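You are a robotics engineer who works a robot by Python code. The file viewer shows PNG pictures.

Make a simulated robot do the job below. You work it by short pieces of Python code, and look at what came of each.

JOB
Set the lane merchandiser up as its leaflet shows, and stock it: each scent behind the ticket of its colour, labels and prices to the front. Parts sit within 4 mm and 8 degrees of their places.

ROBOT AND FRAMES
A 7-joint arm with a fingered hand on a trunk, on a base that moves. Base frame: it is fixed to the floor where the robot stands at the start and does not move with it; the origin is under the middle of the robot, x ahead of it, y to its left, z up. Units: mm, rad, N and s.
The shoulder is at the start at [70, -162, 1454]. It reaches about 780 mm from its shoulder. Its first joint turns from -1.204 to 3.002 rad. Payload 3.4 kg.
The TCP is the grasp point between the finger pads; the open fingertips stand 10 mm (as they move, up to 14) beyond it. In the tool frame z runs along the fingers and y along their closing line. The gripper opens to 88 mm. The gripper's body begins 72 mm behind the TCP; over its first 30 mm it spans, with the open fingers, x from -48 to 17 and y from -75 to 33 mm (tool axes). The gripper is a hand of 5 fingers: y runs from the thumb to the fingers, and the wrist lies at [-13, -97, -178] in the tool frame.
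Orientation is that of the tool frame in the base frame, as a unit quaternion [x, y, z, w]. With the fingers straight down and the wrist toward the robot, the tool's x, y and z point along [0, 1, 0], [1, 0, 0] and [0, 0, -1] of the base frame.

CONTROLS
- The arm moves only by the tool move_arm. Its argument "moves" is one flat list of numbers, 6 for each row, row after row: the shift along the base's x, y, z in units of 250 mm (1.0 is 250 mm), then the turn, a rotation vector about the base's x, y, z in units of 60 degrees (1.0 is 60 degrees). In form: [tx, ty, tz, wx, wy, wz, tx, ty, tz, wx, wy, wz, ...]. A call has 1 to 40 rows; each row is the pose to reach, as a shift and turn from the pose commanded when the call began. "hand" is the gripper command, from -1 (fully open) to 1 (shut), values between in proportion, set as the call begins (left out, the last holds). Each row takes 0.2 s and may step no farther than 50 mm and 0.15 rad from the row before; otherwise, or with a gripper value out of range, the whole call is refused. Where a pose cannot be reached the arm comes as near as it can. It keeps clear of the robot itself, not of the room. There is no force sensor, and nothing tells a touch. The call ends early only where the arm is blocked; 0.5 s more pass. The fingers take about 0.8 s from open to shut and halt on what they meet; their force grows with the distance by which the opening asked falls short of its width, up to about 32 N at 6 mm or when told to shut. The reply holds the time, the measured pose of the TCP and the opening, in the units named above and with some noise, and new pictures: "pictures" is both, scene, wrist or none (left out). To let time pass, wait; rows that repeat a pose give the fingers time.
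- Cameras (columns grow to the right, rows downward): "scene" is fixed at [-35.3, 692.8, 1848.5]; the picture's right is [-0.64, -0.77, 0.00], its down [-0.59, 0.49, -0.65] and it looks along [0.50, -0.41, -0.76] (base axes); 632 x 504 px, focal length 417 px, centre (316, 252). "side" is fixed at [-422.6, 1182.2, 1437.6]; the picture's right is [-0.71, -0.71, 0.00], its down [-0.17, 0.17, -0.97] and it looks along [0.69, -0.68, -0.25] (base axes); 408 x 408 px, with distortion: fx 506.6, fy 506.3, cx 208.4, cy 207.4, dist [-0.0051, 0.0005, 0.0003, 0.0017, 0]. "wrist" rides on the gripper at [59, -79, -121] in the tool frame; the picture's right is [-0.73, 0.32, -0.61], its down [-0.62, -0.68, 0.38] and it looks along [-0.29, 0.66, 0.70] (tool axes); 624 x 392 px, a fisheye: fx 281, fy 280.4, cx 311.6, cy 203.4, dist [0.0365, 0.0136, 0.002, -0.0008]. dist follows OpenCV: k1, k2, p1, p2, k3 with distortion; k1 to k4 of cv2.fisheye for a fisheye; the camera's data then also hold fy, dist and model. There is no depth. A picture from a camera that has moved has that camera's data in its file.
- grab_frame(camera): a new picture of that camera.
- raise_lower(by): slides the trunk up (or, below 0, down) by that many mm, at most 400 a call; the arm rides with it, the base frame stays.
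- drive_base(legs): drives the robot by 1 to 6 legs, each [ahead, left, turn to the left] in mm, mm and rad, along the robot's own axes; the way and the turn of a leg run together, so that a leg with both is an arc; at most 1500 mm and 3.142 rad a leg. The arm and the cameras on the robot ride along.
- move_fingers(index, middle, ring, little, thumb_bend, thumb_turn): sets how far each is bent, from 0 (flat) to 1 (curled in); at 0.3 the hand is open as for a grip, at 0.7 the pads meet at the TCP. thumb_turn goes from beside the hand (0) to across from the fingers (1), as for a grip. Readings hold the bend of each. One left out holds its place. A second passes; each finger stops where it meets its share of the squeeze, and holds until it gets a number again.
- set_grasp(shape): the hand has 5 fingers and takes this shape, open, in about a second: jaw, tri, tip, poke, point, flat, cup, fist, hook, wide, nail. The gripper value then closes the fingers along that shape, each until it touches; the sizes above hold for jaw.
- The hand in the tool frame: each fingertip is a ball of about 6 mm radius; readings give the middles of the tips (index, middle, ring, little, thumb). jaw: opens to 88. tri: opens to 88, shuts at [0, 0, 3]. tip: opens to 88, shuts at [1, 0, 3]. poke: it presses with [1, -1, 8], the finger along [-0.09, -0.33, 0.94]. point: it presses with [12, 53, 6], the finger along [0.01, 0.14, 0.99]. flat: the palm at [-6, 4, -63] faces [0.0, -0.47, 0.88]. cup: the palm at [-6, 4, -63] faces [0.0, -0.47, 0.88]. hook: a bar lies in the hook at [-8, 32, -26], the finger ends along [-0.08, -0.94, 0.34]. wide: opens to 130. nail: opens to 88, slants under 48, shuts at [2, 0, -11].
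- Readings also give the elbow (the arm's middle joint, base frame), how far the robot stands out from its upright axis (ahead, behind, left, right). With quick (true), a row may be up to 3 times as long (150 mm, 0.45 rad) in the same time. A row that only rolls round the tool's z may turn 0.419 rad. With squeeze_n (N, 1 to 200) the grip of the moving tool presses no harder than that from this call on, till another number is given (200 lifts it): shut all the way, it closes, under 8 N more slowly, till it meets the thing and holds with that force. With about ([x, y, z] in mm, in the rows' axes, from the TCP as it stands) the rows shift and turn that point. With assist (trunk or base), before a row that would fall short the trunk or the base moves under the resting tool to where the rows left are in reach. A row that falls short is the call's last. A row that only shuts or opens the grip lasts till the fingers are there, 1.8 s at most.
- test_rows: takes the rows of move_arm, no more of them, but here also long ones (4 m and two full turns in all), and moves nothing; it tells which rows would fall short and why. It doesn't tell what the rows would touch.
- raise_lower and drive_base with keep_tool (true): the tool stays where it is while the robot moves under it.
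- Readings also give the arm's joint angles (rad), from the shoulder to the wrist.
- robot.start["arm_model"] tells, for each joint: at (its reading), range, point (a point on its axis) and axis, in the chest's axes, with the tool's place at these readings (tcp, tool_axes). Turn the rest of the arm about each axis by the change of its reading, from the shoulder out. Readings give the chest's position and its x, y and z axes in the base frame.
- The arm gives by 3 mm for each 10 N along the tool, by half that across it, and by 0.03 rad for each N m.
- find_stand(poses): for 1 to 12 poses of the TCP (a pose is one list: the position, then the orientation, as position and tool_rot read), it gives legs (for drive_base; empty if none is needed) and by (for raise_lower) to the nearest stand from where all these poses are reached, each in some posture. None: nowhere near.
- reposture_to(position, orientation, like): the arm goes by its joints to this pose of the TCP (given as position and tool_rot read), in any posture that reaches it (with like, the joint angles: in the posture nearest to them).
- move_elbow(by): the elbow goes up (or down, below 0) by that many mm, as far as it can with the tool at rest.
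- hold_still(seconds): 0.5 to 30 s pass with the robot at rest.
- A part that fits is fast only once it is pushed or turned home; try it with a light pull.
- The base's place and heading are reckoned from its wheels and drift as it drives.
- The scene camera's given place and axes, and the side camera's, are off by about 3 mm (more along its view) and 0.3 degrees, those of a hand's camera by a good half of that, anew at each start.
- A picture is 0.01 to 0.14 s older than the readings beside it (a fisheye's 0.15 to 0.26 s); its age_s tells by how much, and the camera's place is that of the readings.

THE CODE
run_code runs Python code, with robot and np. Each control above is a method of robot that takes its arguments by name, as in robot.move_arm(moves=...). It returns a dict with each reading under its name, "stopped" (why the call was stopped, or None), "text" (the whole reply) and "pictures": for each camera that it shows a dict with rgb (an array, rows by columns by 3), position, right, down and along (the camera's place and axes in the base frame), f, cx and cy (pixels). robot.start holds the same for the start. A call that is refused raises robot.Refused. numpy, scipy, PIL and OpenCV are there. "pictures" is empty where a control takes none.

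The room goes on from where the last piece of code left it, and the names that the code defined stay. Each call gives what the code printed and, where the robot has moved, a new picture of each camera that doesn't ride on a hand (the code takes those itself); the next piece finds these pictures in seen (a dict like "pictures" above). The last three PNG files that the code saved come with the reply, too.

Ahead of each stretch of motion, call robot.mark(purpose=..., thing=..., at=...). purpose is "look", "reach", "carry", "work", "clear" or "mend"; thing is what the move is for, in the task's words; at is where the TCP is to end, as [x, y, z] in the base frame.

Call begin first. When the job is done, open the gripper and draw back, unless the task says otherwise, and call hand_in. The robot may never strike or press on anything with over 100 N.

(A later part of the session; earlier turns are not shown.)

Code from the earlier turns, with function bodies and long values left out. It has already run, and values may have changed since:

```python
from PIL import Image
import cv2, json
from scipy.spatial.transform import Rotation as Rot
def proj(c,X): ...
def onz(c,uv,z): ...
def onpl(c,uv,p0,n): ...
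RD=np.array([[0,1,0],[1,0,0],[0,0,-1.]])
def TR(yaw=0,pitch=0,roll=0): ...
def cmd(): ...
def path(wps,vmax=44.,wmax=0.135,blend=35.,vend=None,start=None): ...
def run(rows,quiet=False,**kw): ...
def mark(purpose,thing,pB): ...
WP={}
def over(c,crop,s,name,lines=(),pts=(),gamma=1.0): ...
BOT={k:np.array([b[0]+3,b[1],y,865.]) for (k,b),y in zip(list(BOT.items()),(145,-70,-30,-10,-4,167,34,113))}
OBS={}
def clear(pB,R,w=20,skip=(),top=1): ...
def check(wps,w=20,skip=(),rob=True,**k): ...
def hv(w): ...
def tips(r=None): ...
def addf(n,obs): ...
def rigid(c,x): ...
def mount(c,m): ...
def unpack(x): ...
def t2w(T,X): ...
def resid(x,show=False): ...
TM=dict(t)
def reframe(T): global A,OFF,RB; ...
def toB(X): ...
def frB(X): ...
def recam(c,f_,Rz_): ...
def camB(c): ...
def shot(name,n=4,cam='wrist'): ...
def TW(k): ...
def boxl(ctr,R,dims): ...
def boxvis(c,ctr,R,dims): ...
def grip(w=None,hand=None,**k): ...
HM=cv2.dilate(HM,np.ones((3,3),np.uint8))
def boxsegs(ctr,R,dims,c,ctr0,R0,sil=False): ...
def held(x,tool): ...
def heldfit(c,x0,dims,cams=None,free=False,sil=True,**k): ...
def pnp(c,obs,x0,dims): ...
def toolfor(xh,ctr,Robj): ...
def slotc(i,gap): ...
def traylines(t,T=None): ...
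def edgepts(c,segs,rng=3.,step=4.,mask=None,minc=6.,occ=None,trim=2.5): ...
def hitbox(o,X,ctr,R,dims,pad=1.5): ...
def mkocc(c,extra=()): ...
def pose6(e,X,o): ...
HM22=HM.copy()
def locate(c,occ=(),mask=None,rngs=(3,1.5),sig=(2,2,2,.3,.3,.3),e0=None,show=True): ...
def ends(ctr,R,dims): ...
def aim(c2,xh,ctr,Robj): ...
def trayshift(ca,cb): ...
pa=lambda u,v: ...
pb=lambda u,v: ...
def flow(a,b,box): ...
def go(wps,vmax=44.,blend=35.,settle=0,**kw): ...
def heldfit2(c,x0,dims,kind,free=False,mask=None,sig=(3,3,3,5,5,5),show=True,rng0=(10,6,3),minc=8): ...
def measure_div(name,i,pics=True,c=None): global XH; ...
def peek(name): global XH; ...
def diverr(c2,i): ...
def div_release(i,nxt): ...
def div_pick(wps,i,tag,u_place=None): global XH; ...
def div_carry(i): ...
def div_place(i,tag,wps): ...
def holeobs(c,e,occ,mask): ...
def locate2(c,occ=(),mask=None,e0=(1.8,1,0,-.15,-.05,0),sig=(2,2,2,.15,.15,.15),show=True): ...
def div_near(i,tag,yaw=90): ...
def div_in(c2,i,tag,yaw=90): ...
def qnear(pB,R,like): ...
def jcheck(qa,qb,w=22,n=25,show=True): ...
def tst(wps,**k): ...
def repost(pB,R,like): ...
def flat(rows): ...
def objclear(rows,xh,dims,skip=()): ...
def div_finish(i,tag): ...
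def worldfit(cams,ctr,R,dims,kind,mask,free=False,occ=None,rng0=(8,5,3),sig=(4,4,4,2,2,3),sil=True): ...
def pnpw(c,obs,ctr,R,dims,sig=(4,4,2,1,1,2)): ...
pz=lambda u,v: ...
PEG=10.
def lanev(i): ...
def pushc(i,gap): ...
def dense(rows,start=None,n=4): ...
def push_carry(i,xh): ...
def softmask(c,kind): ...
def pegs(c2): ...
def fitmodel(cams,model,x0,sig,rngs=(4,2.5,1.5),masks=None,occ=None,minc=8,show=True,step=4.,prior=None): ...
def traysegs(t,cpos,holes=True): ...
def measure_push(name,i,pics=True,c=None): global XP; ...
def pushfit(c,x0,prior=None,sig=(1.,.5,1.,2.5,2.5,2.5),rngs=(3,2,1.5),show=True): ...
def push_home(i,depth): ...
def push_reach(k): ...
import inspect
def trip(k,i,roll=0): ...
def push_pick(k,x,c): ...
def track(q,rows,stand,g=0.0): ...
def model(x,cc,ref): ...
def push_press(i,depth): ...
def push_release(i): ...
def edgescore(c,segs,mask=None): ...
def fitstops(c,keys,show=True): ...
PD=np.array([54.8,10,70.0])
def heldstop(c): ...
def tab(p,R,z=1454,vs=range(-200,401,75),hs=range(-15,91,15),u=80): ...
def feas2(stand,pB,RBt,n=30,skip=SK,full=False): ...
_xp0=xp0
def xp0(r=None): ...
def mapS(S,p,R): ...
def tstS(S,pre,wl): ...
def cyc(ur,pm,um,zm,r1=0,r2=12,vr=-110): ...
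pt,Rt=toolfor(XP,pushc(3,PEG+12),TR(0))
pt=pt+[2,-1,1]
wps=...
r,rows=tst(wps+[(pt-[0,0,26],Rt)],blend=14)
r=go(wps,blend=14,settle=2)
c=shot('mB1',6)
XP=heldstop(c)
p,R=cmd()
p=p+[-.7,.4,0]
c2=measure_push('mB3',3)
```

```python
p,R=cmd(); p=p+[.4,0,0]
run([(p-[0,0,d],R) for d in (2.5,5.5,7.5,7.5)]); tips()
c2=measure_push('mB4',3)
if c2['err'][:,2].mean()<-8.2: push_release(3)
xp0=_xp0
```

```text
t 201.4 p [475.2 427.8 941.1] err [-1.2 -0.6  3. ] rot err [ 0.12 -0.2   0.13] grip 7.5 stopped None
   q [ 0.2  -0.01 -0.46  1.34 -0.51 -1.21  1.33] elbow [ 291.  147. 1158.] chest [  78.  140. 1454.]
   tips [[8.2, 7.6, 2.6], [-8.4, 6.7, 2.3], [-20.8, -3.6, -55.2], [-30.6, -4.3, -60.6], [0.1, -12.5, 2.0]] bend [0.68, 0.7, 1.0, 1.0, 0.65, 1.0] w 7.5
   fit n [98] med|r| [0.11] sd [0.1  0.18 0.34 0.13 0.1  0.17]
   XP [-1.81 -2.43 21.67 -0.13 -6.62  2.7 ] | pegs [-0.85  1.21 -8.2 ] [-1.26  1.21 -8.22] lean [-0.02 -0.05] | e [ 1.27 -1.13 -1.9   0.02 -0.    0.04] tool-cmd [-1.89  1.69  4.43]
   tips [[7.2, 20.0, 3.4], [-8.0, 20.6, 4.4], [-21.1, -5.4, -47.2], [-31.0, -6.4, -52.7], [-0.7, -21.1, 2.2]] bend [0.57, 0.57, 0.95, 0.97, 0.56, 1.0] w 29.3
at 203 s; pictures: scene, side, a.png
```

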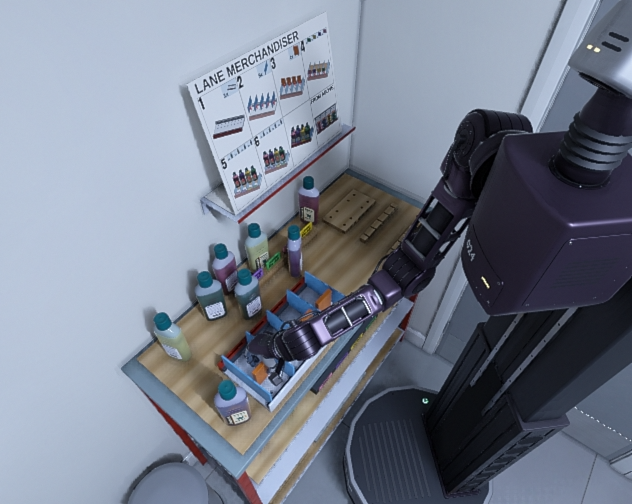

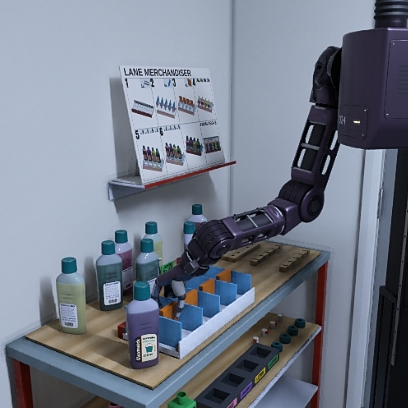

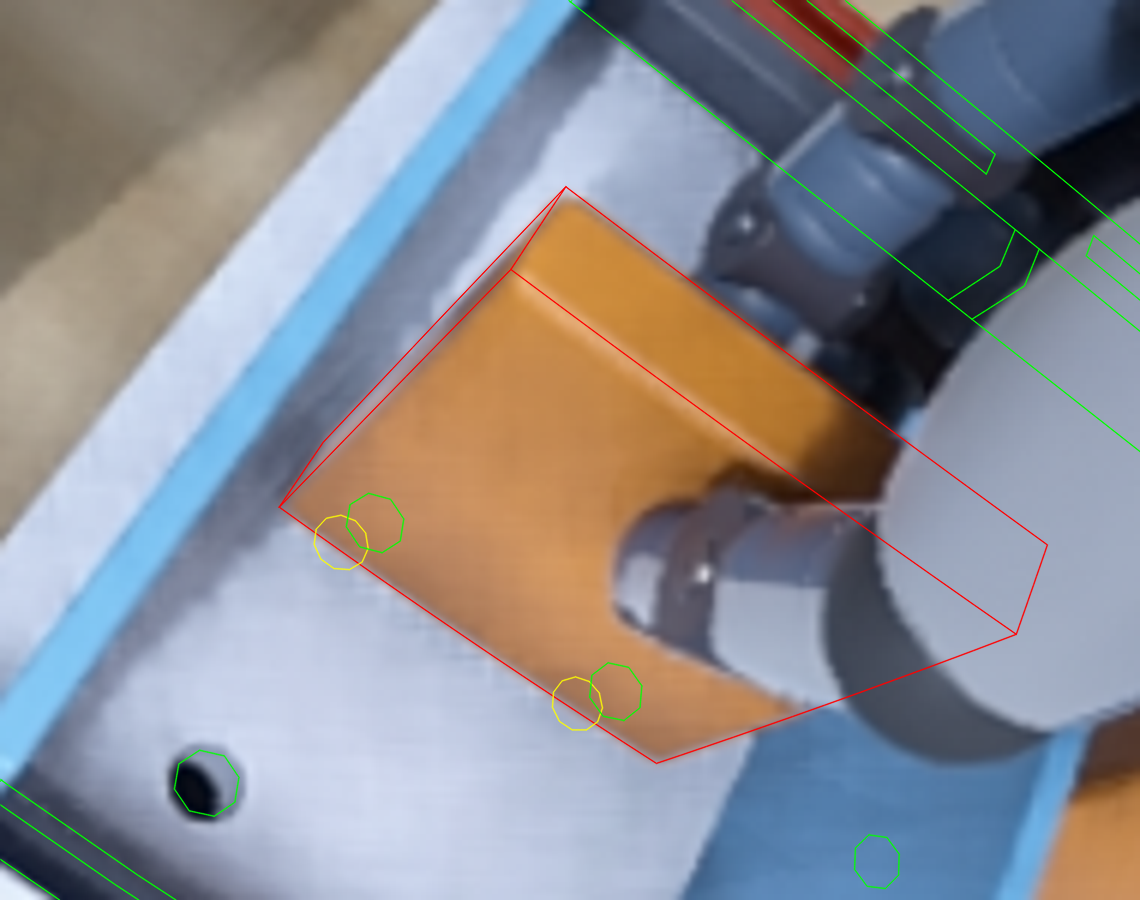

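```python
SK2=('tick','rack')
for k,v in (('green',164+14),('green',164),('pink',88),('pink',74),('purple',239),('yellow',14)):
    for pi in (0,12,22):
        print(k,v,pi,[(ro,)+tuple(round(clear([674,v,926],TR(0,pi,ro),14,skip=[n for n in list(BOT)+list(OBS)+['bench','shelf','wall','rwall','shelf2','leaflet'] if n!=b])[0]) for b in ('purpleB','yellowB','greenB')) for ro in (-40,-30,-20,-10,0,15,30)])
```

```text
green 178 0 [(-40, 33, -10, -1), (-30, 33, -12, 4), (-20, 24, -13, 10), (-10, 8, -13, 22), (0, -10, -13, 40), (15, -38, -13, 74), (30, -36, -11, 92)]
green 178 12 [(-40, 33, 0, 1), (-30, 30, -2, 17), (-20, 17, -3, 22), (-10, 2, -3, 35), (0, -14, -4, 53), (15, -32, -5, 82), (30, -35, -5, 92)]
green 178 22 [(-40, 32, 3, 7), (-30, 24, 4, 23), (-20, 9, 3, 34), (-10, -4, 2, 44), (0, -17, 1, 59), (15, -28, 0, 86), (30, -26, -2, 92)]
green 164 0 [(-40, 24, -12, 2), (-30, 24, -13, 4), (-20, 11, -13, 16), (-10, -5, -13, 33), (0, -24, -13, 52), (15, -38, -11, 86), (30, -34, -9, 105)]
green 164 12 [(-40, 24, -3, 12), (-30, 18, -4, 17), (-20, 4, -4, 25), (-10, -10, -4, 41), (0, -22, -4, 60), (15, -34, -5, 92), (30, -28, -4, 105)]
green 164 22 [(-40, 24, 0, 17), (-30, 11, 1, 26), (-20, -2, 1, 36), (-10, -14, 2, 49), (0, -19, 1, 66), (15, -26, 1, 96), (30, -18, 1, 106)]
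pink 88 0 [(-40, -30, 5, 39), (-30, -36, 12, 51), (-20, -36, 21, 69), (-10, -25, 30, 92), (0, -9, 41, 117), (15, 2, 49, 154), (30, 5, 49, 180)]
pink 88 12 [(-40, -32, 10, 45), (-30, -32, 18, 58), (-20, -31, 26, 74), (-10, -18, 35, 95), (0, -16, 45, 118), (15, 0, 49, 154), (30, 5, 50, 180)]
pink 88 22 [(-40, -30, 16, 49), (-30, -29, 24, 63), (-20, -19, 32, 81), (-10, -18, 41, 100), (0, -15, 48, 122), (15, -1, 50, 157), (30, 4, 50, 180)]
pink 74 0 [(-40, -36, 17, 52), (-30, -38, 25, 63), (-20, -33, 34, 82), (-10, -13, 44, 104), (0, 2, 54, 129), (15, 15, 63, 166), (30, 15, 62, 194)]
pink 74 12 [(-40, -36, 22, 57), (-30, -33, 30, 70), (-20, -22, 38, 86), (-10, -15, 48, 107), (0, -2, 58, 130), (15, 13, 63, 167), (30, 16, 63, 193)]
pink 74 22 [(-40, -34, 26, 60), (-30, -24, 35, 74), (-20, -18, 44, 92), (-10, -16, 53, 112), (0, -3, 61, 134), (15, 13, 63, 170), (30, 16, 63, 193)]
purple 239 0 [(-40, 81, 15, -38), (-30, 77, 10, -32), (-20, 74, 4, -14), (-10, 62, -1, 7), (0, 45, -6, 9), (15, 18, -9, 28), (30, -13, -12, 36)]
purple 239 12 [(-40, 77, 20, -36), (-30, 73, 17, -27), (-20, 70, 12, -12), (-10, 57, 8, 4), (0, 40, 5, 17), (15, 13, 1, 33), (30, -15, -4, 36)]
purple 239 22 [(-40, 74, 23, -25), (-30, 70, 21, -20), (-20, 68, 19, -16), (-10, 53, 15, 0), (0, 38, 12, 16), (15, 14, 6, 32), (30, -11, 0, 36)]
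yellow 14 0 [(-40, -20, 71, 107), (-30, -4, 81, 120), (-20, 4, 92, 137), (-10, 9, 103, 159), (0, 23, 114, 184), (15, 55, 121, 222), (30, 71, 121, 252)]
yellow 14 12 [(-40, -10, 76, 111), (-30, 7, 86, 124), (-20, 16, 95, 140), (-10, 28, 105, 161), (0, 42, 116, 185), (15, 67, 121, 222), (30, 71, 121, 252)]
yellow 14 22 [(-40, -2, 80, 113), (-30, 12, 89, 127), (-20, 26, 98, 145), (-10, 39, 108, 165), (0, 55, 119, 188), (15, 72, 121, 225), (30, 71, 121, 252)]
at 203 s; pictures: none, as the robot has not moved
```

```python
for k,c_ in WP.items():
    if 'tool' in c_: print(k,np.round(c_['tool'][0]),end=' | ')
def mosaic(items,name,s=5,cols=2):
    ims=[]
    for c_,X,hw,hh,L in items:
        uv=proj(c_,np.array(X,float)); cr=(int(uv[0]-hw),int(uv[1]-hh),int(uv[0]+hw),int(uv[1]+hh)); ims.append(over(c_,cr,s,'tmp.jpg',lines=L,gamma=.75))
    while len(ims)%cols: ims.append(ims[-1]*0)
    Image.fromarray(np.vstack([np.hstack(ims[i:i+cols]) for i in range(0,len(ims),cols)])).save(name)
mosaic([(WP['hB'],[675,30,915],70,60,[]),(WP['gB'],[675,30,915],70,60,[]),(WP['mD1L'],[675,190,915],70,60,[]),(WP['mC1L'],[675,220,915],70,60,[])],'a.png')
```

```text
h1 [ 483. -269.  965.] | g1 [ 481. -270.  919.] | c1 [ 483. -269. 1009.] | p1 [489. 157. 965.] | p1L [488. 158. 966.] | p2 [489. 156. 950.] | p2L [487. 155. 953.] | p2b [489. 156. 950.] | p2c [489. 156. 950.] | p2cL [487. 155. 951.] | p3 [489. 156. 960.] | p3L [488. 155. 960.] | p4 [494. 157. 950.] | p4L [492. 156. 950.] | p5 [492. 156. 966.] | p5L [490. 155. 965.] | p6 [491. 156. 966.] | p6L [490. 155. 966.] | p7 [492. 157. 966.] | p7L [490. 155. 966.] | q1 [492. 157. 966.] | q2 [492. 157. 966.] | q3 [492. 157. 966.] | q3L [490. 155. 966.] | p8 [493. 158. 952.] | p8L [491. 157. 950.] | p9 [493. 157. 942.] | p9L [490. 156. 944.]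 | p10 [493. 157. 931.] | p10L [491. 156. 932.] | p11 [494. 156. 930.] | p11L [491. 156. 930.] | p12 [493. 156. 934.] | p12L [491. 156. 933.] | r1 [493. 158. 972.] | h2 [ 484. -108.  917.] | c2 [ 483. -108.  980.] | d1a [491. 236. 961.] | d1aL [488. 235. 961.] | d1b [490. 236. 948.] | d1bL [488. 236. 949.] | d1c [490. 235. 937.] | d1cL [489. 234. 937.] | d1e [491. 235. 935.] | d1eL [489. 234. 934.] | c3 [ 484. -150.  982.] | d2a [491. 315. 962.] | d2aL [488. 314. 962.] | d2b [490. 315. 951.] | d2bL [488. 313. 951.] | d2c [490. 312. 938.] | d2cL [488. 311. 941.] | d2d [489. 314. 939.] | d2dL [487. 313. 940.] | c4 [ 486. -186.  982.] | d3a [490. 389. 967.] | d3aL [489. 390. 967.] | d3b [489. 390. 951.] | d3bL [486. 389. 952.] | d3c [489. 392. 943.] | d3cL [485. 391. 943.] | k1 [ 469. -130.  995.] | c5 [ 475. -232.  968.] | d4a [499. 467. 966.] | d4aL [496. 467. 967.] | d4b [500. 469. 950.] | d4bL [498. 469. 950.] | d4c [498. 470. 943.] | d4cL [495. 469. 945.] | d4e [498. 466. 952.] | d4eL [496. 466. 952.] | d4f [498. 470. 947.] | d4fL [496. 469. 949.] | d4h [500. 469. 947.] | d4hL [496. 468. 947.] | d4ic [498. 469. 938.] | d4icL [496. 468. 939.] | d4j [498. 470. 930.] | d4jL [495. 470. 931.] | pa1 [ 607. -129.  981.] | pa2 [ 589. -118.  981.] | pa3 [475. 349. 965.] | pa3L [474. 352. 966.] | pa4 [475. 351. 958.] | pa4L [473. 353. 958.] | pa5 [474. 351. 948.] | pa5L [473. 354. 949.] | w [474. 350. 940.] | hC [ 614. -227.  973.] | gC [ 614. -223.  980.] | mC1 [476. 277. 965.] | mC1L [476. 281. 965.] | mC2 [474. 275. 958.] | mC2L [473. 277. 958.] | tL [473. 277. 958.] | mC3 [477. 278. 947.] | mC3L [476. 279. 948.] | mC4 [476. 275. 941.] | mC4L [475. 278. 941.] | hD [ 670. -228.  975.] | gD [ 669. -224.  978.] | mD1 [476. 194. 959.] | mD1L [475. 197. 961.] | mD2 [477. 190. 953.]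 | mD2L [476. 192. 954.] | mD3 [479. 189. 947.] | mD3L [477. 192. 949.] | mD4 [475. 192. 951.] | mD4L [475. 193. 950.] | mD5 [476. 191. 948.] | mD5L [476. 193. 949.] | mD6 [478. 190. 943.] | mD6L [478. 192. 946.] | mD7 [478. 190. 937.] | mD7L [478. 192. 939.] | mD8 [478. 191. 934.] | mD8L [475. 192. 936.] | hB [ 669. -126.  974.] | gB [ 669. -125.  983.] | mB1 [474. 427. 965.] | mB1L [474. 429. 966.] | mB2 [476. 427. 956.] | mB2L [475. 430. 956.] | mB3 [475. 428. 946.] | mB3L [474. 430. 948.] | mB4 [476. 429. 941.] | mB4L [474. 430. 943.] |
at 203 s; pictures: a.png
```

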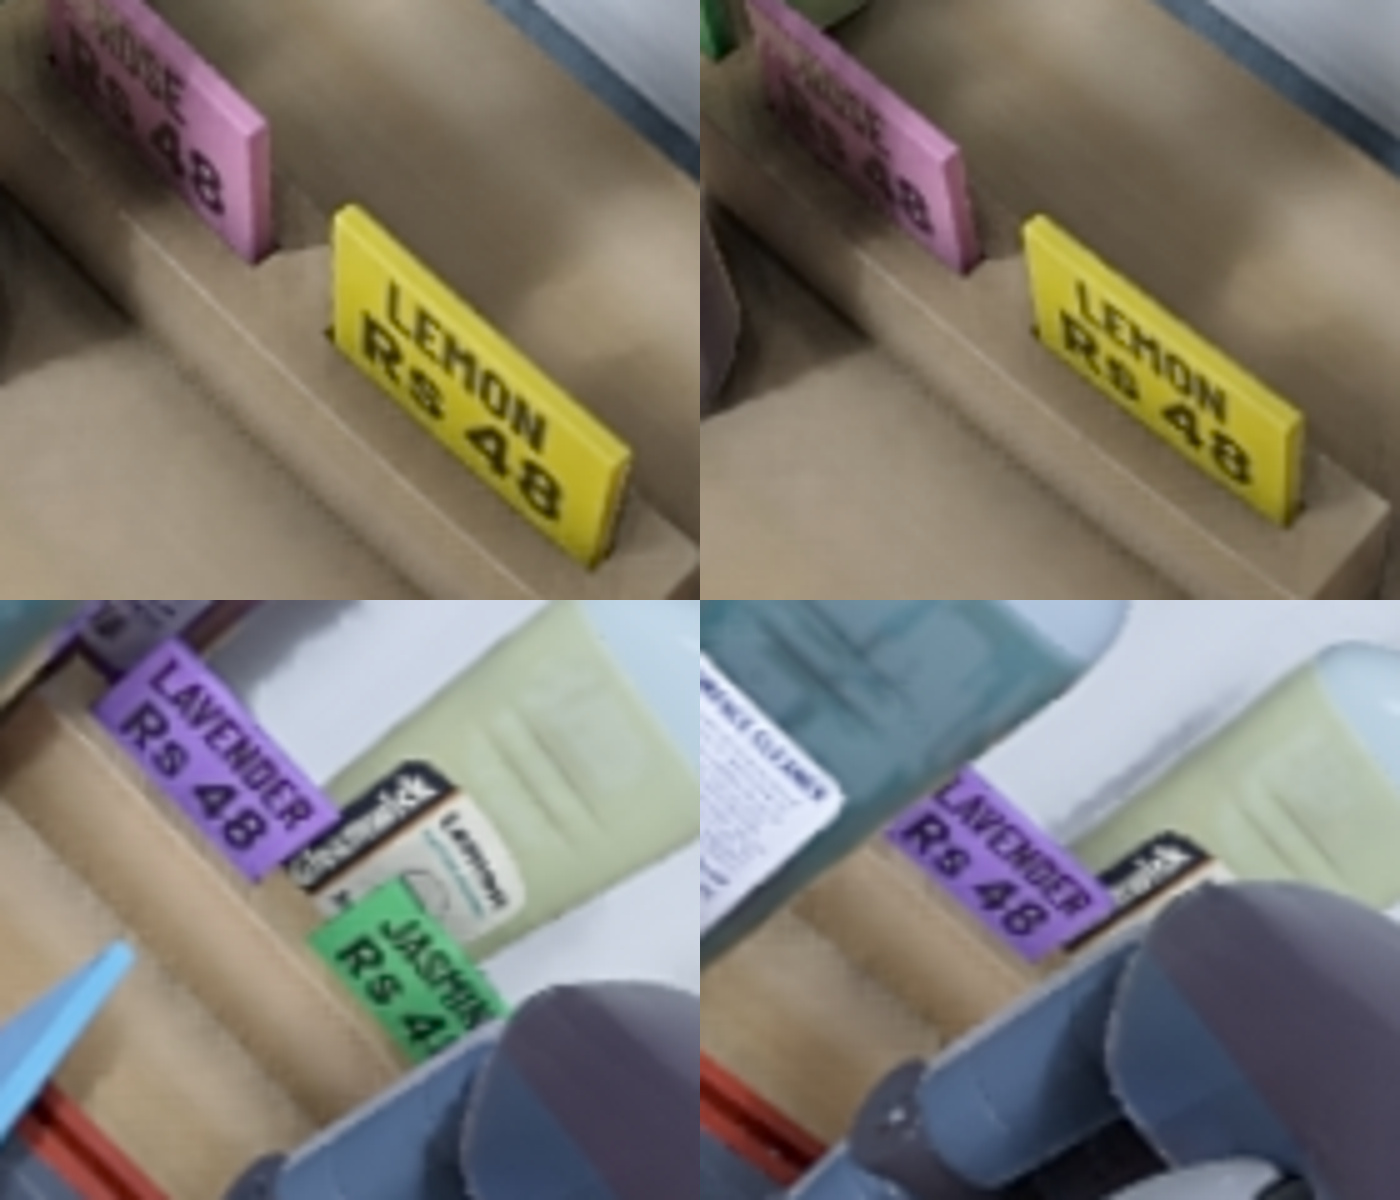

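```python
def mpx(c_,X,hw,hh,px,py,s=5):
    uv=proj(c_,np.array(X,float)); return np.array([int(uv[0]-hw)+(px+.5)/s-.5,int(uv[1]-hh)+(py+.5)/s-.5])
a=(WP['hB'],[675,30,915],70,60); b=(WP['mD1L'],[675,190,915],70,60)
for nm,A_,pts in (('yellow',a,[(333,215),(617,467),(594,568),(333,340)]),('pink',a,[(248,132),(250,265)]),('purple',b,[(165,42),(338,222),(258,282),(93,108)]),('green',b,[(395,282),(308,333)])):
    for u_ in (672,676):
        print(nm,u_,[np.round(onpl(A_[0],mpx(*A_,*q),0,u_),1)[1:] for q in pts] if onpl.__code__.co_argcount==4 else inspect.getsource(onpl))
```

```text
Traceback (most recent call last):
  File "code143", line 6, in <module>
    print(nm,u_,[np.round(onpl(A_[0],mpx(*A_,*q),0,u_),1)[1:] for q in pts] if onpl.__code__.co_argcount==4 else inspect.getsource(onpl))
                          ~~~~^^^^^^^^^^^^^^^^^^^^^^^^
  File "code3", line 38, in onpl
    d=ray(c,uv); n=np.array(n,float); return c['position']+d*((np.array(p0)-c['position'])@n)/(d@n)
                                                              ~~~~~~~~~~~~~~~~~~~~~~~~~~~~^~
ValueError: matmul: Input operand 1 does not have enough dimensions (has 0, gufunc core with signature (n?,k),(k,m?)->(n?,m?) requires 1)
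at 203 s; pictures: none, as the robot has not moved
```

```python
for nm,A_,pts in (('yellow',a,[(333,215),(617,467),(594,568),(333,340)]),('pink',a,[(248,132),(250,265)]),('purple',b,[(165,42),(338,222),(258,282),(93,108)]),('green',b,[(395,282),(308,333)])):
    for u_ in (668,672,676):
        print(nm,u_,[np.round(onpl(A_[0],mpx(*A_,*q),[u_,0,0],[1,0,0]),1)[1:] for q in pts])
```

```text
yellow 668 [array([ 26.7, 943.7]), array([-23.4, 944.3]), array([-23.7, 918.2]), array([ 26.8, 916.9])]
yellow 672 [array([ 31.4, 936.1]), array([-21.2, 936.7]), array([-21.5, 909.3]), array([ 31.6, 908. ])]
yellow 676 [array([ 36.1, 928.5]), array([-19. , 929.1]), array([-19.3, 900.4]), array([ 36.3, 899. ])]
pink 668 [array([ 43.8, 944.2]), array([ 45.1, 916. ])]
pink 672 [array([ 49.4, 936.6]), array([ 50.7, 907. ])]
pink 676 [array([ 55., 929.]), array([ 56.4, 898. ])]
purple 668 [array([263.9, 929.1]), array([209.4, 930. ]), array([209.4, 903.5]), array([264.5, 903.8])]
purple 672 [array([264. , 926.8]), array([208.7, 927.7]), array([208.7, 900.9]), array([264.6, 901.1])]
purple 676 [array([264.2, 924.6]), array([208. , 925.5]), array([208. , 898.3]), array([264.8, 898.5])]
green 668 [array([190.8, 930.6]), array([192.6, 904.1])]
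green 672 [array([189.8, 928.4]), array([191.7, 901.4])]
green 676 [array([188.9, 926.1]), array([190.7, 898.8])]
at 203 s; pictures: none, as the robot has not moved
```

```python
over(WP['k1'],(0,0,624,392),2,'a.png',gamma=.75); over(WP['c5'],(0,0,624,392),2,'b.png',gamma=.75); over(WP['gC'],(0,0,624,392),2,'c.png',gamma=.75)
print(TM)
```

```text
{'P': 78.2387538733194, 'hs': 18.034323232110385, 'dr': -37.53858563998192, 'a1': 84.05393727680996, 'a2': 92.0495263636078, 'a3': 107.47658340149009, 'h': 13.2, 'sw': 4.932977081458123, 'at': 99.75161748285554, 'tw': 4.657266580108405, 'tl': 57.301126163275825, 'L': 168.48321022126507, 'a4': -52.56221243165869, 'a5': -60.429087109273816, 'a6': -64.15681854846927, 'h2': 13.5, 'h3': 24.0, 'hr': 4.170420810589371}
at 203 s; pictures: a.png, b.png, c.png
```

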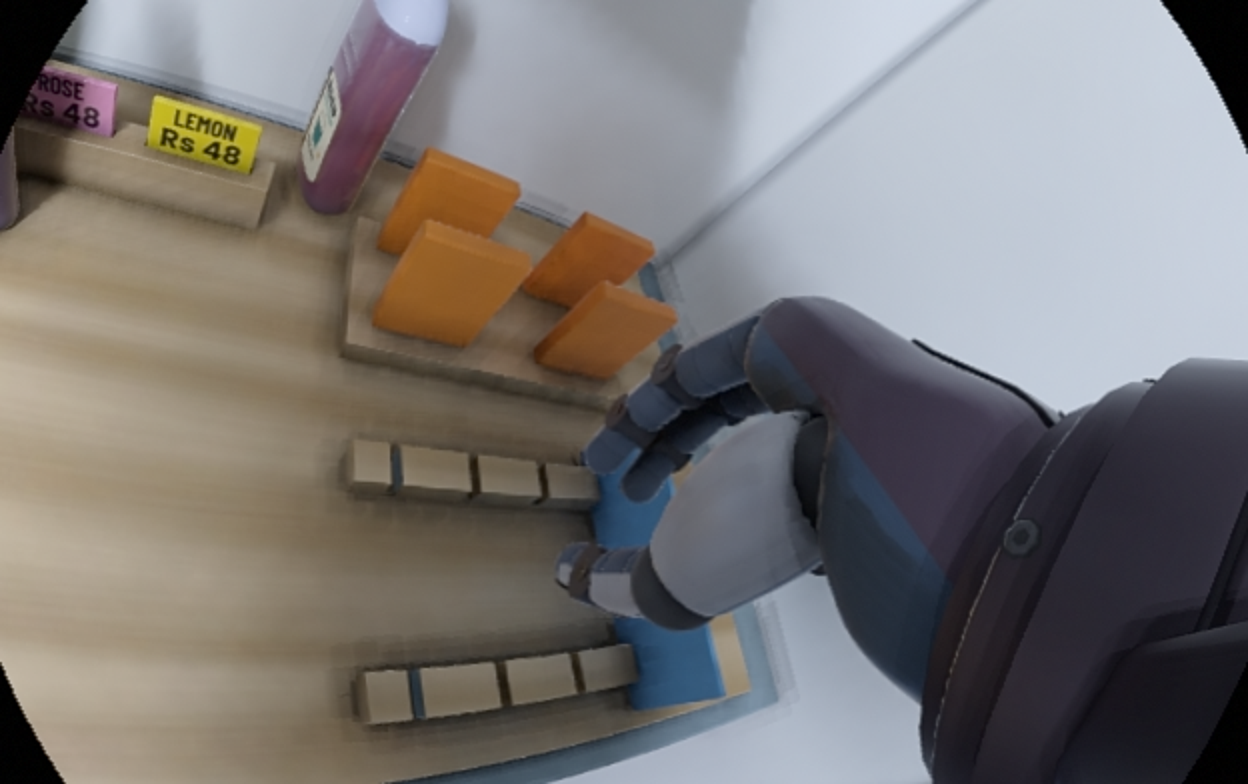

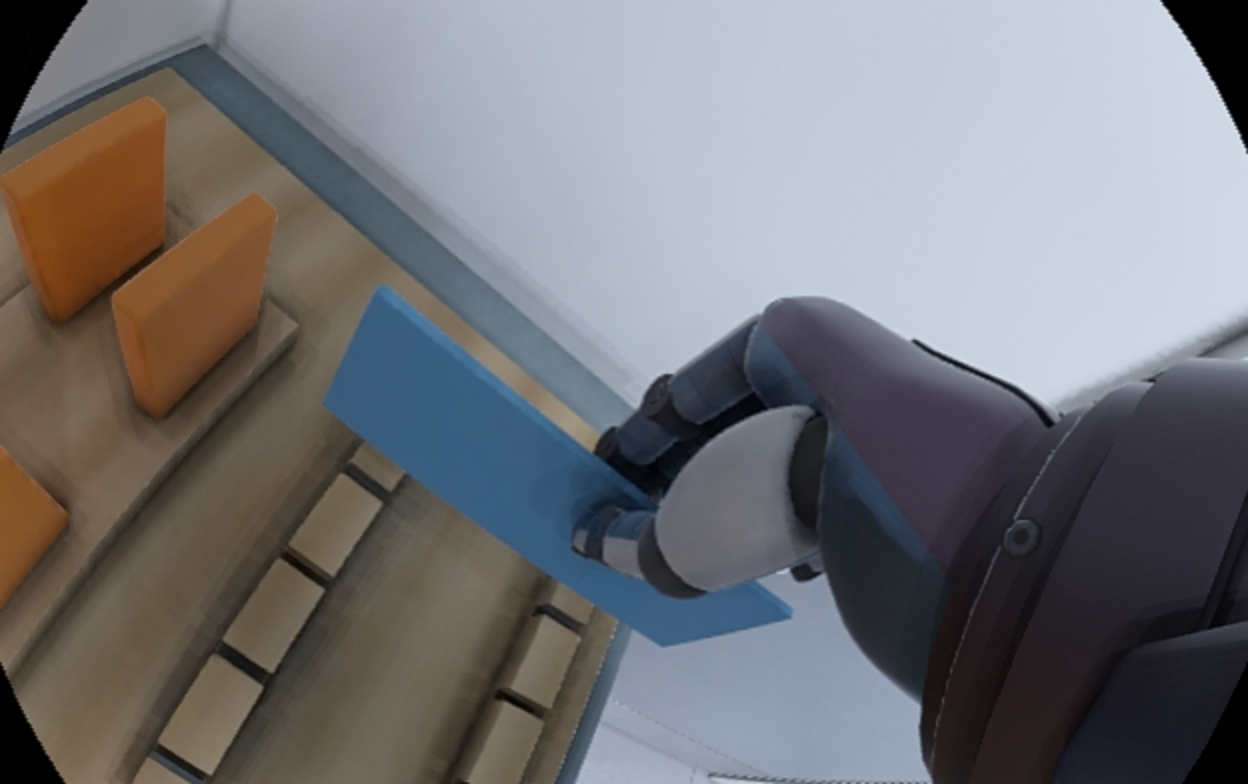

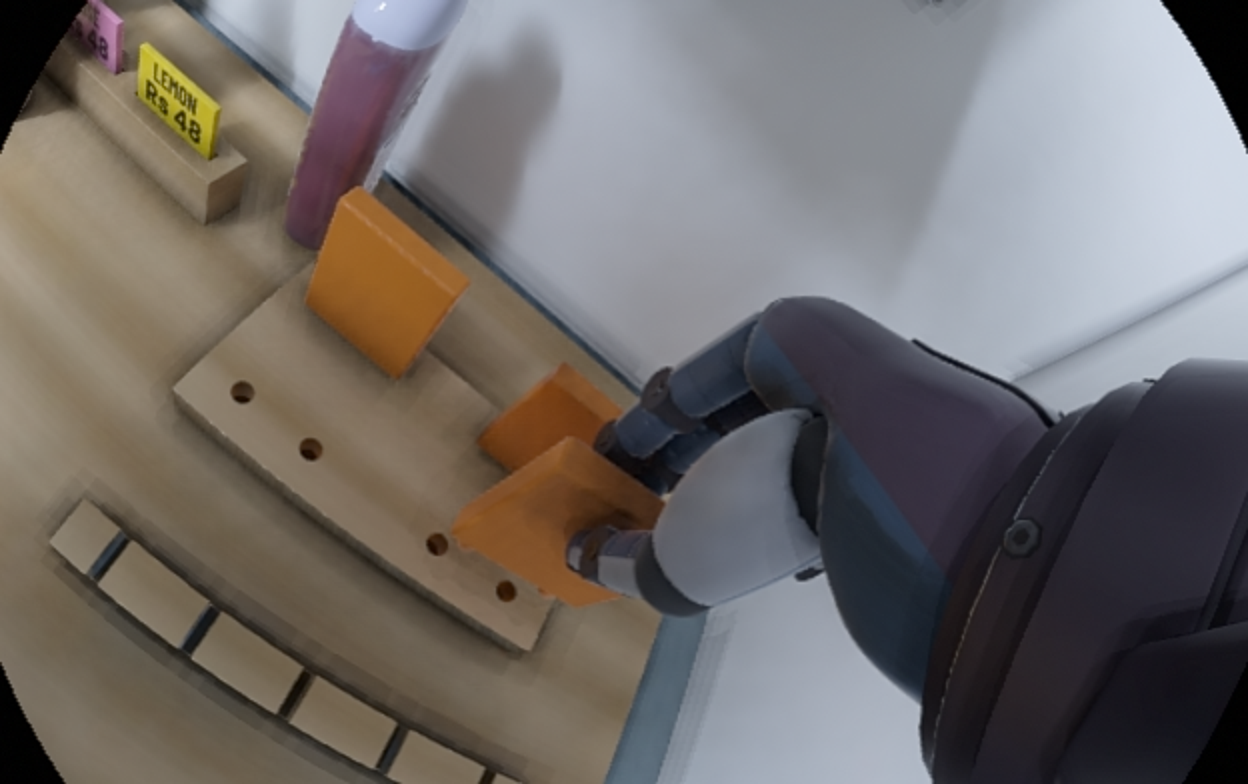

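```python
k1=WP['k1']; gC=WP['gC']
for z_ in (878,882):
    print(z_,[np.round(onz(k1,(np.array(q)+.5)/2-.5,z_),1)[:2] for q in ((352,440),(354,483),(396,443),(396,486),(474,454),(474,494),(363,672),(368,724),(413,668),(418,718))])
    print(z_,[np.round(onz(gC,(np.array(q)+.5)/2-.5,z_),1)[:2] for q in ((85,498),(49,543),(127,535),(91,578),(217,607),(185,652),(311,673),(283,716))])
def racksegs(x,rails=(0,1),n=5):
    # x: u of far rail, v of first slot, top z, yaw deg, rail width, slot width, pitch, rail gap, end
    Rz_=Rot.from_euler('z',x[3],degrees=True).as_matrix(); O=np.array([x[0],x[1],x[2]]); S=[]
    for j in rails:
        f=lambda a,b:O+Rz_@np.array([a-j*x[7],b,0])
        ed=[x[8]]+[b for i in range(n) for b in (-i*x[6]+x[5]/2,-i*x[6]-x[5]/2)]+[-(n-1)*x[6]-x[8]]
        for a0,a1 in zip(ed[::2],ed[1::2]):
            w=x[4]/2; S+=[(f(-w,a0),f(w,a0)),(f(-w,a1),f(w,a1)),(f(-w,a0),f(-w,a1)),(f(w,a0),f(w,a1))]
    return S
```

```text
878 [array([538.4, -92.3]), array([517.9, -93.2]), array([ 539.8, -113.7]), array([ 518.3, -112.9]), array([ 538.9, -154.8]), array([ 517.5, -152.5]), array([437.9, -92.3]), array([417.4, -91.9]), array([ 438.1, -113.5]), array([ 417.5, -112.8])]
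878 [array([544.6, -89.3]), array([524.3, -89.8]), array([ 544.7, -109.9]), array([ 524.9, -109.3]), array([ 544.6, -151.1]), array([ 524.9, -150.7]), array([ 544.1, -192.1]), array([ 525.2, -191.3])]
882 [array([536.5, -91.2]), array([516.3, -92.1]), array([ 537.8, -112.2]), array([ 516.7, -111.4]), array([ 537. , -152.7]), array([ 515.9, -150.4]), array([437.7, -91.2]), array([417.5, -90.8]), array([ 437.9, -112.1]), array([ 417.7, -111.3])]
882 [array([544.5, -90.6]), array([524.5, -91.1]), array([ 544.5, -110.9]), array([ 525.1, -110.3]), array([ 544.4, -151.3]), array([ 525.1, -150.9]), array([ 544. , -191.6]), array([ 525.4, -190.8])]
at 203 s; pictures: none, as the robot has not moved
```

```python
OBS.pop('tick',None)
TK={'yellow':[678.3,8.5],'pink':[677.,84.3],'green':[675.6,160.2],'purple':[674.3,236.]}
OBS['holder']=((662,-32,865),(692,276,900))
for k,(u,v) in TK.items(): OBS['t'+k]=((u-2,v-28,900),(u+2,v+28,928))
OBS['rack']=((424,-295,865),(545,-90,881)); OBS['pholder']=((590,-275,865),(695,-80,881))
OBS['rail']=((557,143,865),(581,481,897))
p,R=cmd(); Ry_=TR(-1,0,-7)
wps=[(p+[0,0,40],R,30),([520,380,1000],TR(0,8,8)),([535,110,1000],TR(0,8,0)),([580,15,980],TR(0,4,-5)),([677,8.5,958],Ry_)]
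check(wps,w=24,skip=('s3',),rob=False); print(clear([678,8.5,920],Ry_,22,skip=('tyellow',),top=3))
r,rows=tst(wps); print(r['text'].split('\n')[0]); assert r['text'].startswith('every')
mark('reach','ticket',wps[-1][0])
r=go(wps[:1],blend=0,quiet=True) if False else None
rows=path(wps); run(rows[:3],quiet=True) if False else None
r=go(wps,settle=2,hand=hv(24))
c=shot('hY',6)
def tklines(c_):
    L=[]
    for k,(u,v) in TK.items():
        ctr=np.array([u,v,914.]); L+=[[a,b] for a,b in boxsegs(ctr,TR(-1),np.array([56,3.7,28]),c_,ctr,TR(-1),False)]
    return L
over(c,(60,90,400,340),4,'a.png',lines=tklines(c),gamma=.8)
```

```text
rows 16 marg 0.1 j 6 q2min -0.01 qend [-0.28  0.84  0.01  1.43  0.22 -0.85  0.99] hand (8.4, 'd3') arm 83
[(9.4, 'purpleB'), (10.1, 'holder'), (13.1, 'pinkB')]
every row is in reach
t 206.6 p [674.8   6.6 957.6] err [-2.2 -1.9 -0.4] rot err [ 0.09  0.05 -0.04] grip 23.4 stopped None
   q [-0.28  0.8   0.06  1.44  0.21 -0.86  0.94] elbow [ 370. -110. 1238.] chest [  78.  139. 1453.]
at 207 s; pictures: scene, side, a.png
```

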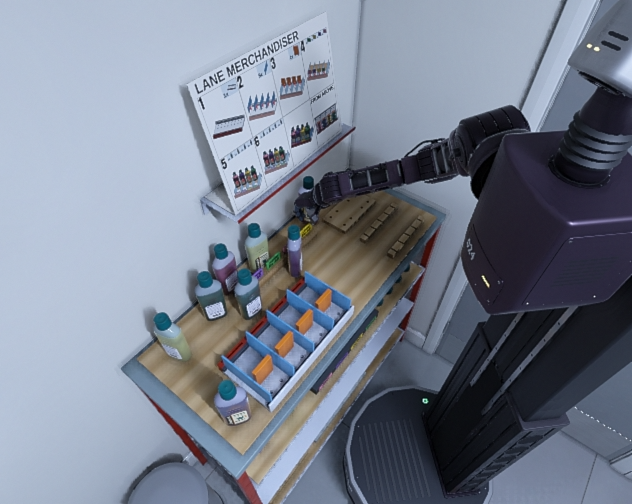

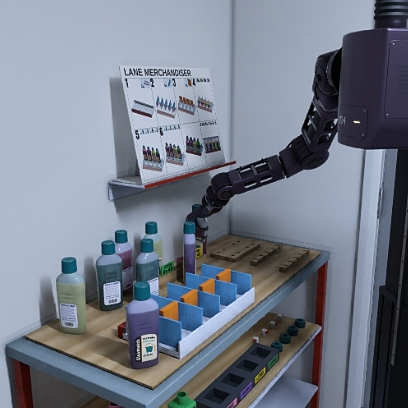

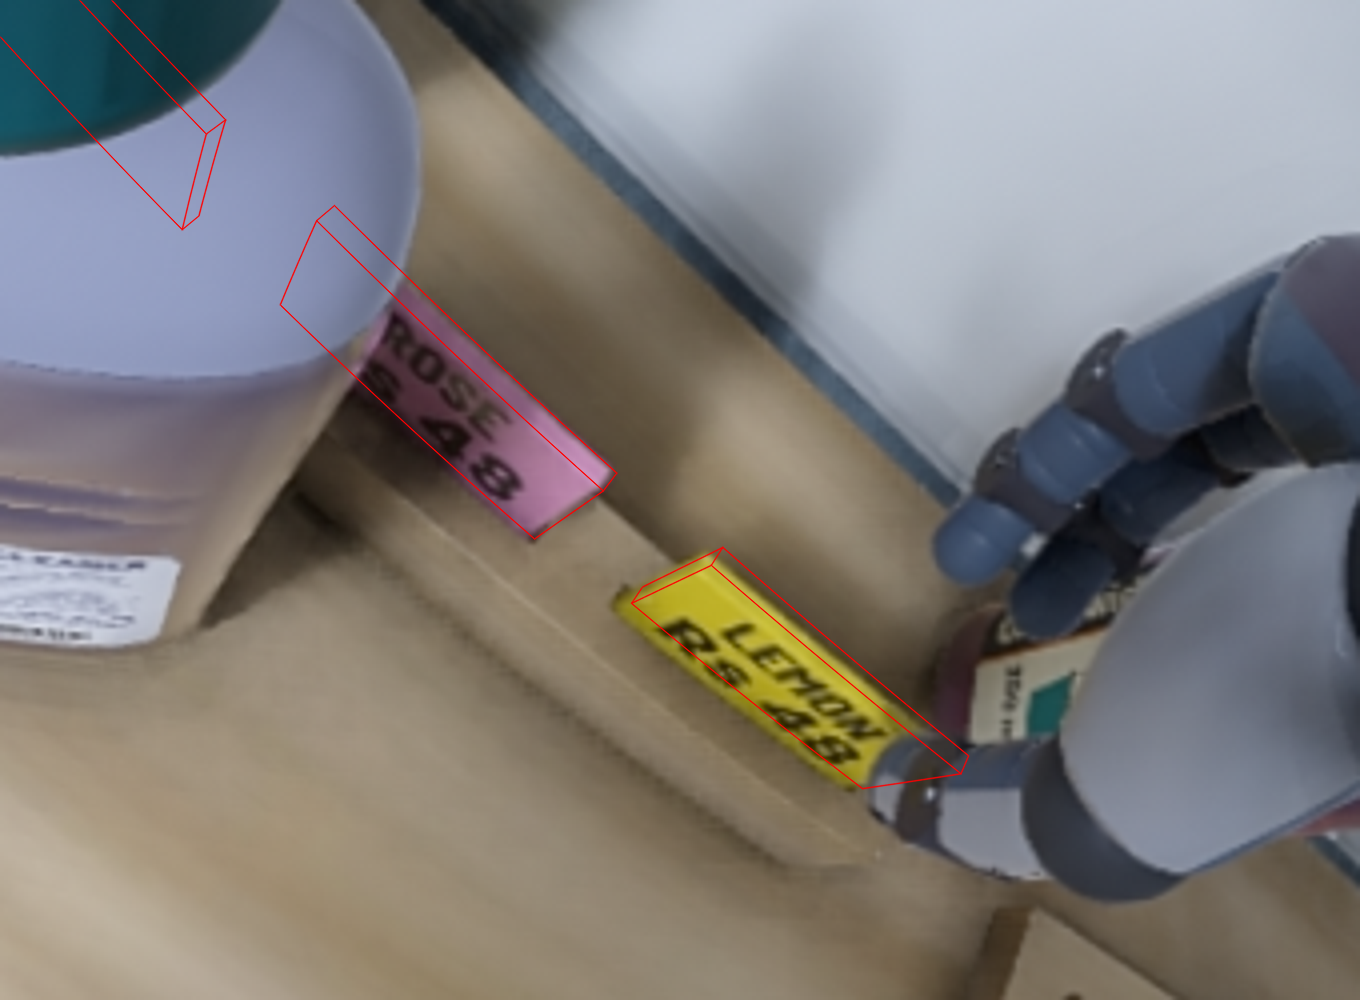

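```python
def huemask(c,kind):
    I=c['rgb']; R_,G_,B_=I[...,0],I[...,1],I[...,2]; s=I.sum(2)+30; sg=lambda x:1/(1+np.exp(-np.clip(x,-30,30)))
    m={'yellow':lambda:sg(((G_-B_)/s-.19)/.03),'green':lambda:sg(((G_-R_)/s-.11)/.025)*sg(((G_-B_)/s-.05)/.02),'pink':lambda:sg(((R_-G_)/s-.07)/.02)*sg(((B_-G_)/s-.04)/.015),'purple':lambda:sg(((B_-G_)/s-.12)/.025)*sg(((R_-G_)/s-.02)/.015)}[kind]()
    d={k:v for k,v in c.items() if k not in('g','g2')}; d['rgb']=np.repeat(m[...,None]*150,3,2); return d
def tkpose(x):  # u,v of top centre, top z, yaw, lean, w,t,h
    R=Rot.from_euler('z',x[3],degrees=True).as_matrix()@Rot.from_euler('y',x[4],degrees=True).as_matrix()@RD
    return np.array(x[:3])+R@[0,0,x[7]/2],R,np.array(x[5:8])
def tkmodel(x,cc,ref,sil=True):
    a,R,d=tkpose(x); a0,R0,_=tkpose(ref); return boxsegs(a,R,d,cc,a0,R0,sil)
cams=[WP['hY'],WP['hB'],WP['gB']]
x0=np.array([678,9,927.5,-1,3,56,3.7,28.])
x=fitmodel([huemask(c_,'yellow') for c_ in cams],tkmodel,x0,[3,3,3,1,3,1,.5,2],rngs=(5,3),masks=[HM22,HM22,HM],minc=30,step=2.5); print(x)
x=fitmodel(cams,tkmodel,x,[3,3,3,1,3,1,.5,2],rngs=(1.75,1.25),masks=[HM22,HM22,HM],step=2.5); print(x)
mosaic([(c_,x[:3]-[0,0,14],55,45,[[s[0],s[1]] for s in tkmodel(x,c_,x,False)]) for c_ in cams],'a.png',s=6)
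print(c['tool'][0],c['cmd'][0]); XY=x
```

```text
fit n [63, 83, 73] med|r| [0.84, 0.6, 0.11] sd [0.24 0.11 0.41 0.19 0.8  0.26 0.33 0.72]
[678.5    9.63 928.17  -0.14   2.24  55.58   3.56  32.03]
   fit n [39, 53, 71] med|r| [0.24, 0.19, 0.35] sd [0.17 0.07 0.47 0.12 0.5  0.27 0.32 0.73]
[677.62   9.52 928.87  -0.02  -0.92  55.81   2.95  34.24]
[674.76   6.76 957.62] [677.    8.5 958. ]
at 207 s; pictures: a.png
```

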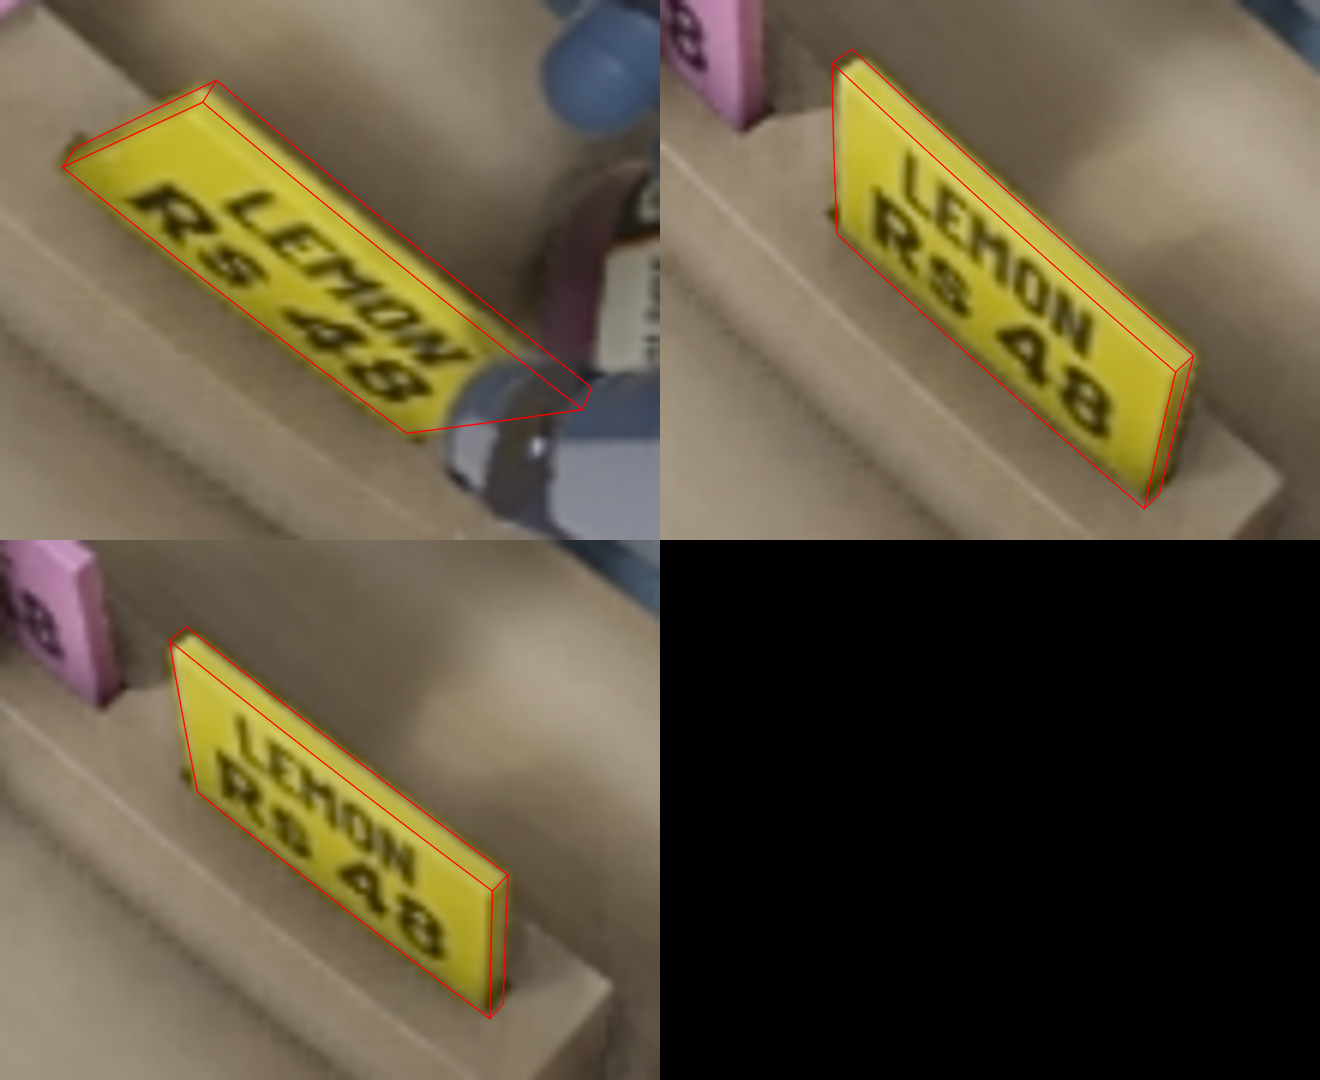

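```python
d=c['cmd'][0]-c['tool'][0]; Ry_=TR(0,0,-7)
p=np.array([677.8+1.,9.5+.5,920.5])+d*[.8,.8,.5]
print(clear(p,Ry_,22,skip=('tyellow',),top=3))
mark('reach','ticket',p)
go([(p+[0,0,18],Ry_,22),(p,Ry_,12)],blend=6)
grip(hand=1,squeeze_n=6); OBS.pop('tyellow',None)
mark('carry','ticket',p+[0,0,40])
go([(p+[0,0,18],None,9),(p+[0,0,38],None,18)],blend=4,settle=1); tips()
c=shot('gY',6); over(c,(180,180,370,330),6,'a.png',gamma=.8)
```

```text
[(7.7, 'purpleB'), (11.4, 'holder'), (14.9, 'pinkB')]
t 207.6 p [679.2  10.8 919.6] err [-1.4 -0.6 -1.1] rot err [ 0.19  0.34 -0.16] grip 23.4 stopped None
   q [-0.18  0.73 -0.01  1.26  0.17 -0.74  0.9 ] elbow [ 373.  -83. 1222.] chest [  79.  139. 1453.]
   tips [[8.3, 3.5, 3.7], [-6.8, 4.1, 3.5], [-20.4, -6.4, -47.1], [-30.0, -7.4, -51.6], [0.0, -10.8, 2.8]] bend [0.68, 0.71, 0.95, 0.96, 0.69, 1.0] w 0.2
t 210.4 p [680.3  10.5 960.3] err [-0.3 -0.9  1.6] rot err [ 0.19  0.34 -0.16] grip 0.2 stopped None
   q [-0.26  0.81  0.03  1.43  0.23 -0.85  0.93] elbow [ 376. -105. 1244.] chest [  77.  139. 1454.]
   tips [[7.9, 4.1, 4.4], [-7.7, 4.0, 2.9], [-20.9, -5.9, -54.0], [-31.3, -5.5, -59.1], [-0.3, -7.5, 2.9]] bend [0.68, 0.7, 1.0, 1.0, 0.7, 1.0] w 0.2
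at 210 s; pictures: scene, side, a.png
```

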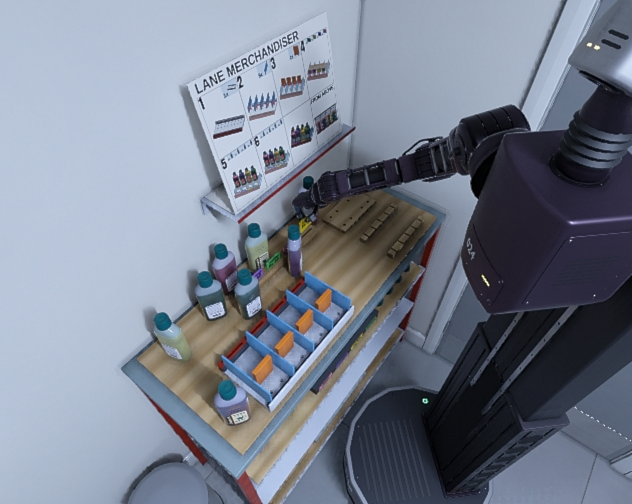

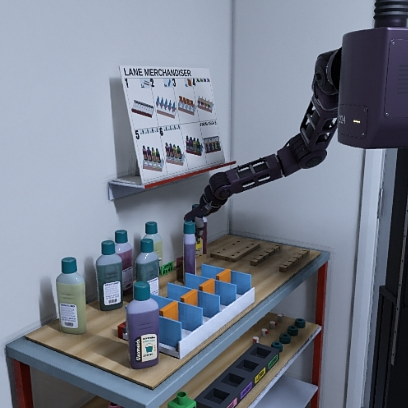

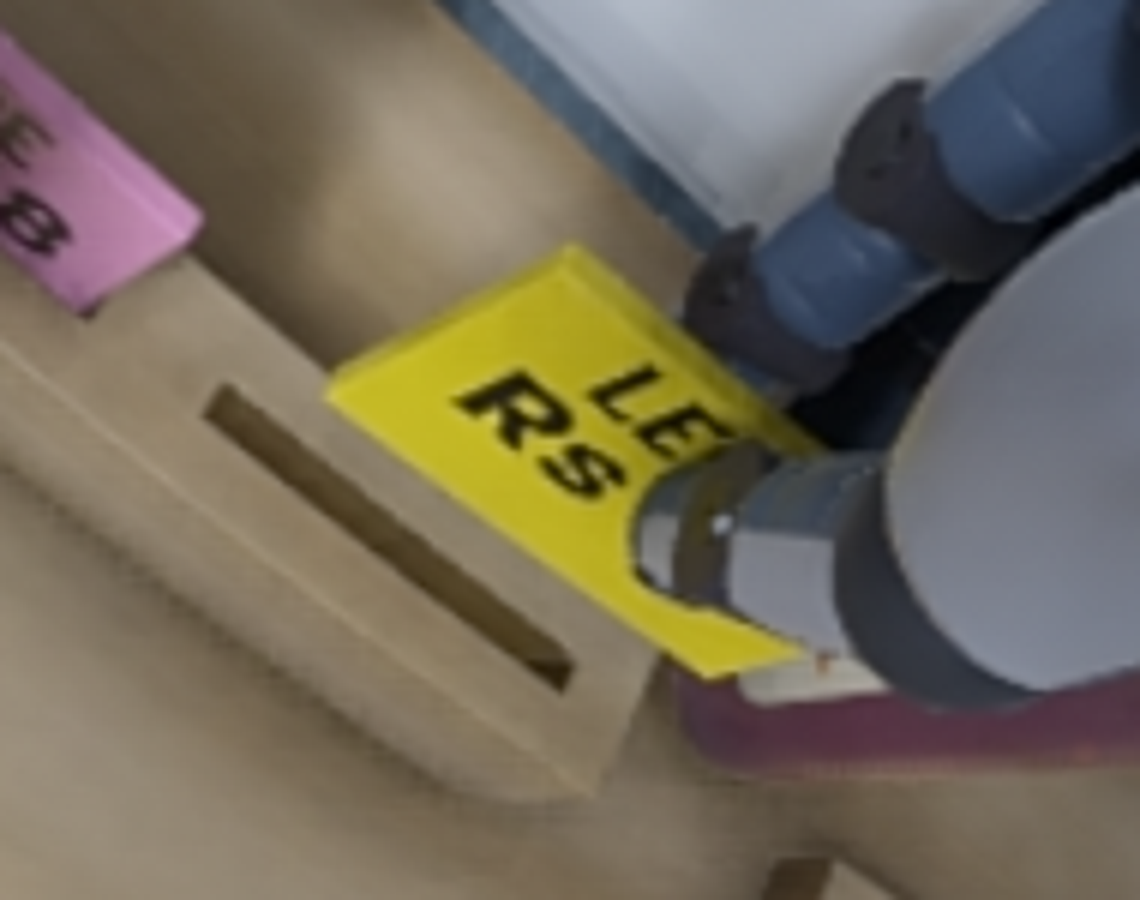

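```python
HMT=HM.copy(); 
poly=np.array([(612,520),(650,455),(740,418),(800,432),(875,435),(1140,150),(1140,800),(900,740),(830,675),(760,650),(685,625),(628,600)])/6+180
cv2.fillPoly(HMT,[poly.round().astype(np.int32)],1)
HMT0=np.zeros_like(HM); cv2.fillPoly(HMT0,[poly.round().astype(np.int32)],1); HMT0[:,370:]=HM[:,370:]
def tkfit(c,kind,x0,dims=None,free=False,sig=(2,2,2,4,4,4),rng0=(8,5,3),show=True,occ=None,ytip=True,pic='a.png',mask=None):
    dims=TD if dims is None else dims; mk=HMT0 if mask is None else mask
    def model(x,cc,ref):
        a,R=held(x,c['tool']); a0,R0=held(ref,c['tool']); return boxsegs(a,R,x[6:9] if len(x)>6 else dims,cc,a0,R0,True)
    x=fitmodel([huemask(c,kind)],model,x0[:6],sig,rngs=rng0,masks=[mk],minc=30,show=False,step=2.5,occ=occ)
    x=fitmodel([c],model,list(x)+(list(dims) if free else []),list(sig)+([.01,.5,3] if free else []),rngs=(1.75,1.25),masks=[mk],show=show,step=2.,occ=occ)
    if pic: over(c,(200,190,360,320),7,pic,lines=[[s[0],s[1]] for s in model(x,c,x)],gamma=.8)
    return x
TD=np.array([56,3.5,40.])
for h_ in (38,42):
    x=tkfit(c,'yellow',np.array([0,-1.7,h_/2-8,0,7,0]),dims=np.array([56,3.5,h_]),free=True); print(x)
```

```text
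fit n [90] med|r| [0.07] sd [0.38 0.58 1.01 1.53 0.86 0.63 0.01 0.41 1.55]
[-0.13 -1.18 13.83  5.89  7.16 -3.14 56.    3.58 38.31]
   fit n [91] med|r| [0.06] sd [0.35 0.56 0.96 1.49 0.81 0.56 0.01 0.4  1.68]
[-0.52 -0.67 14.88  3.69  5.89 -2.28 56.    3.64 40.62]
at 210 s; pictures: a.png
```

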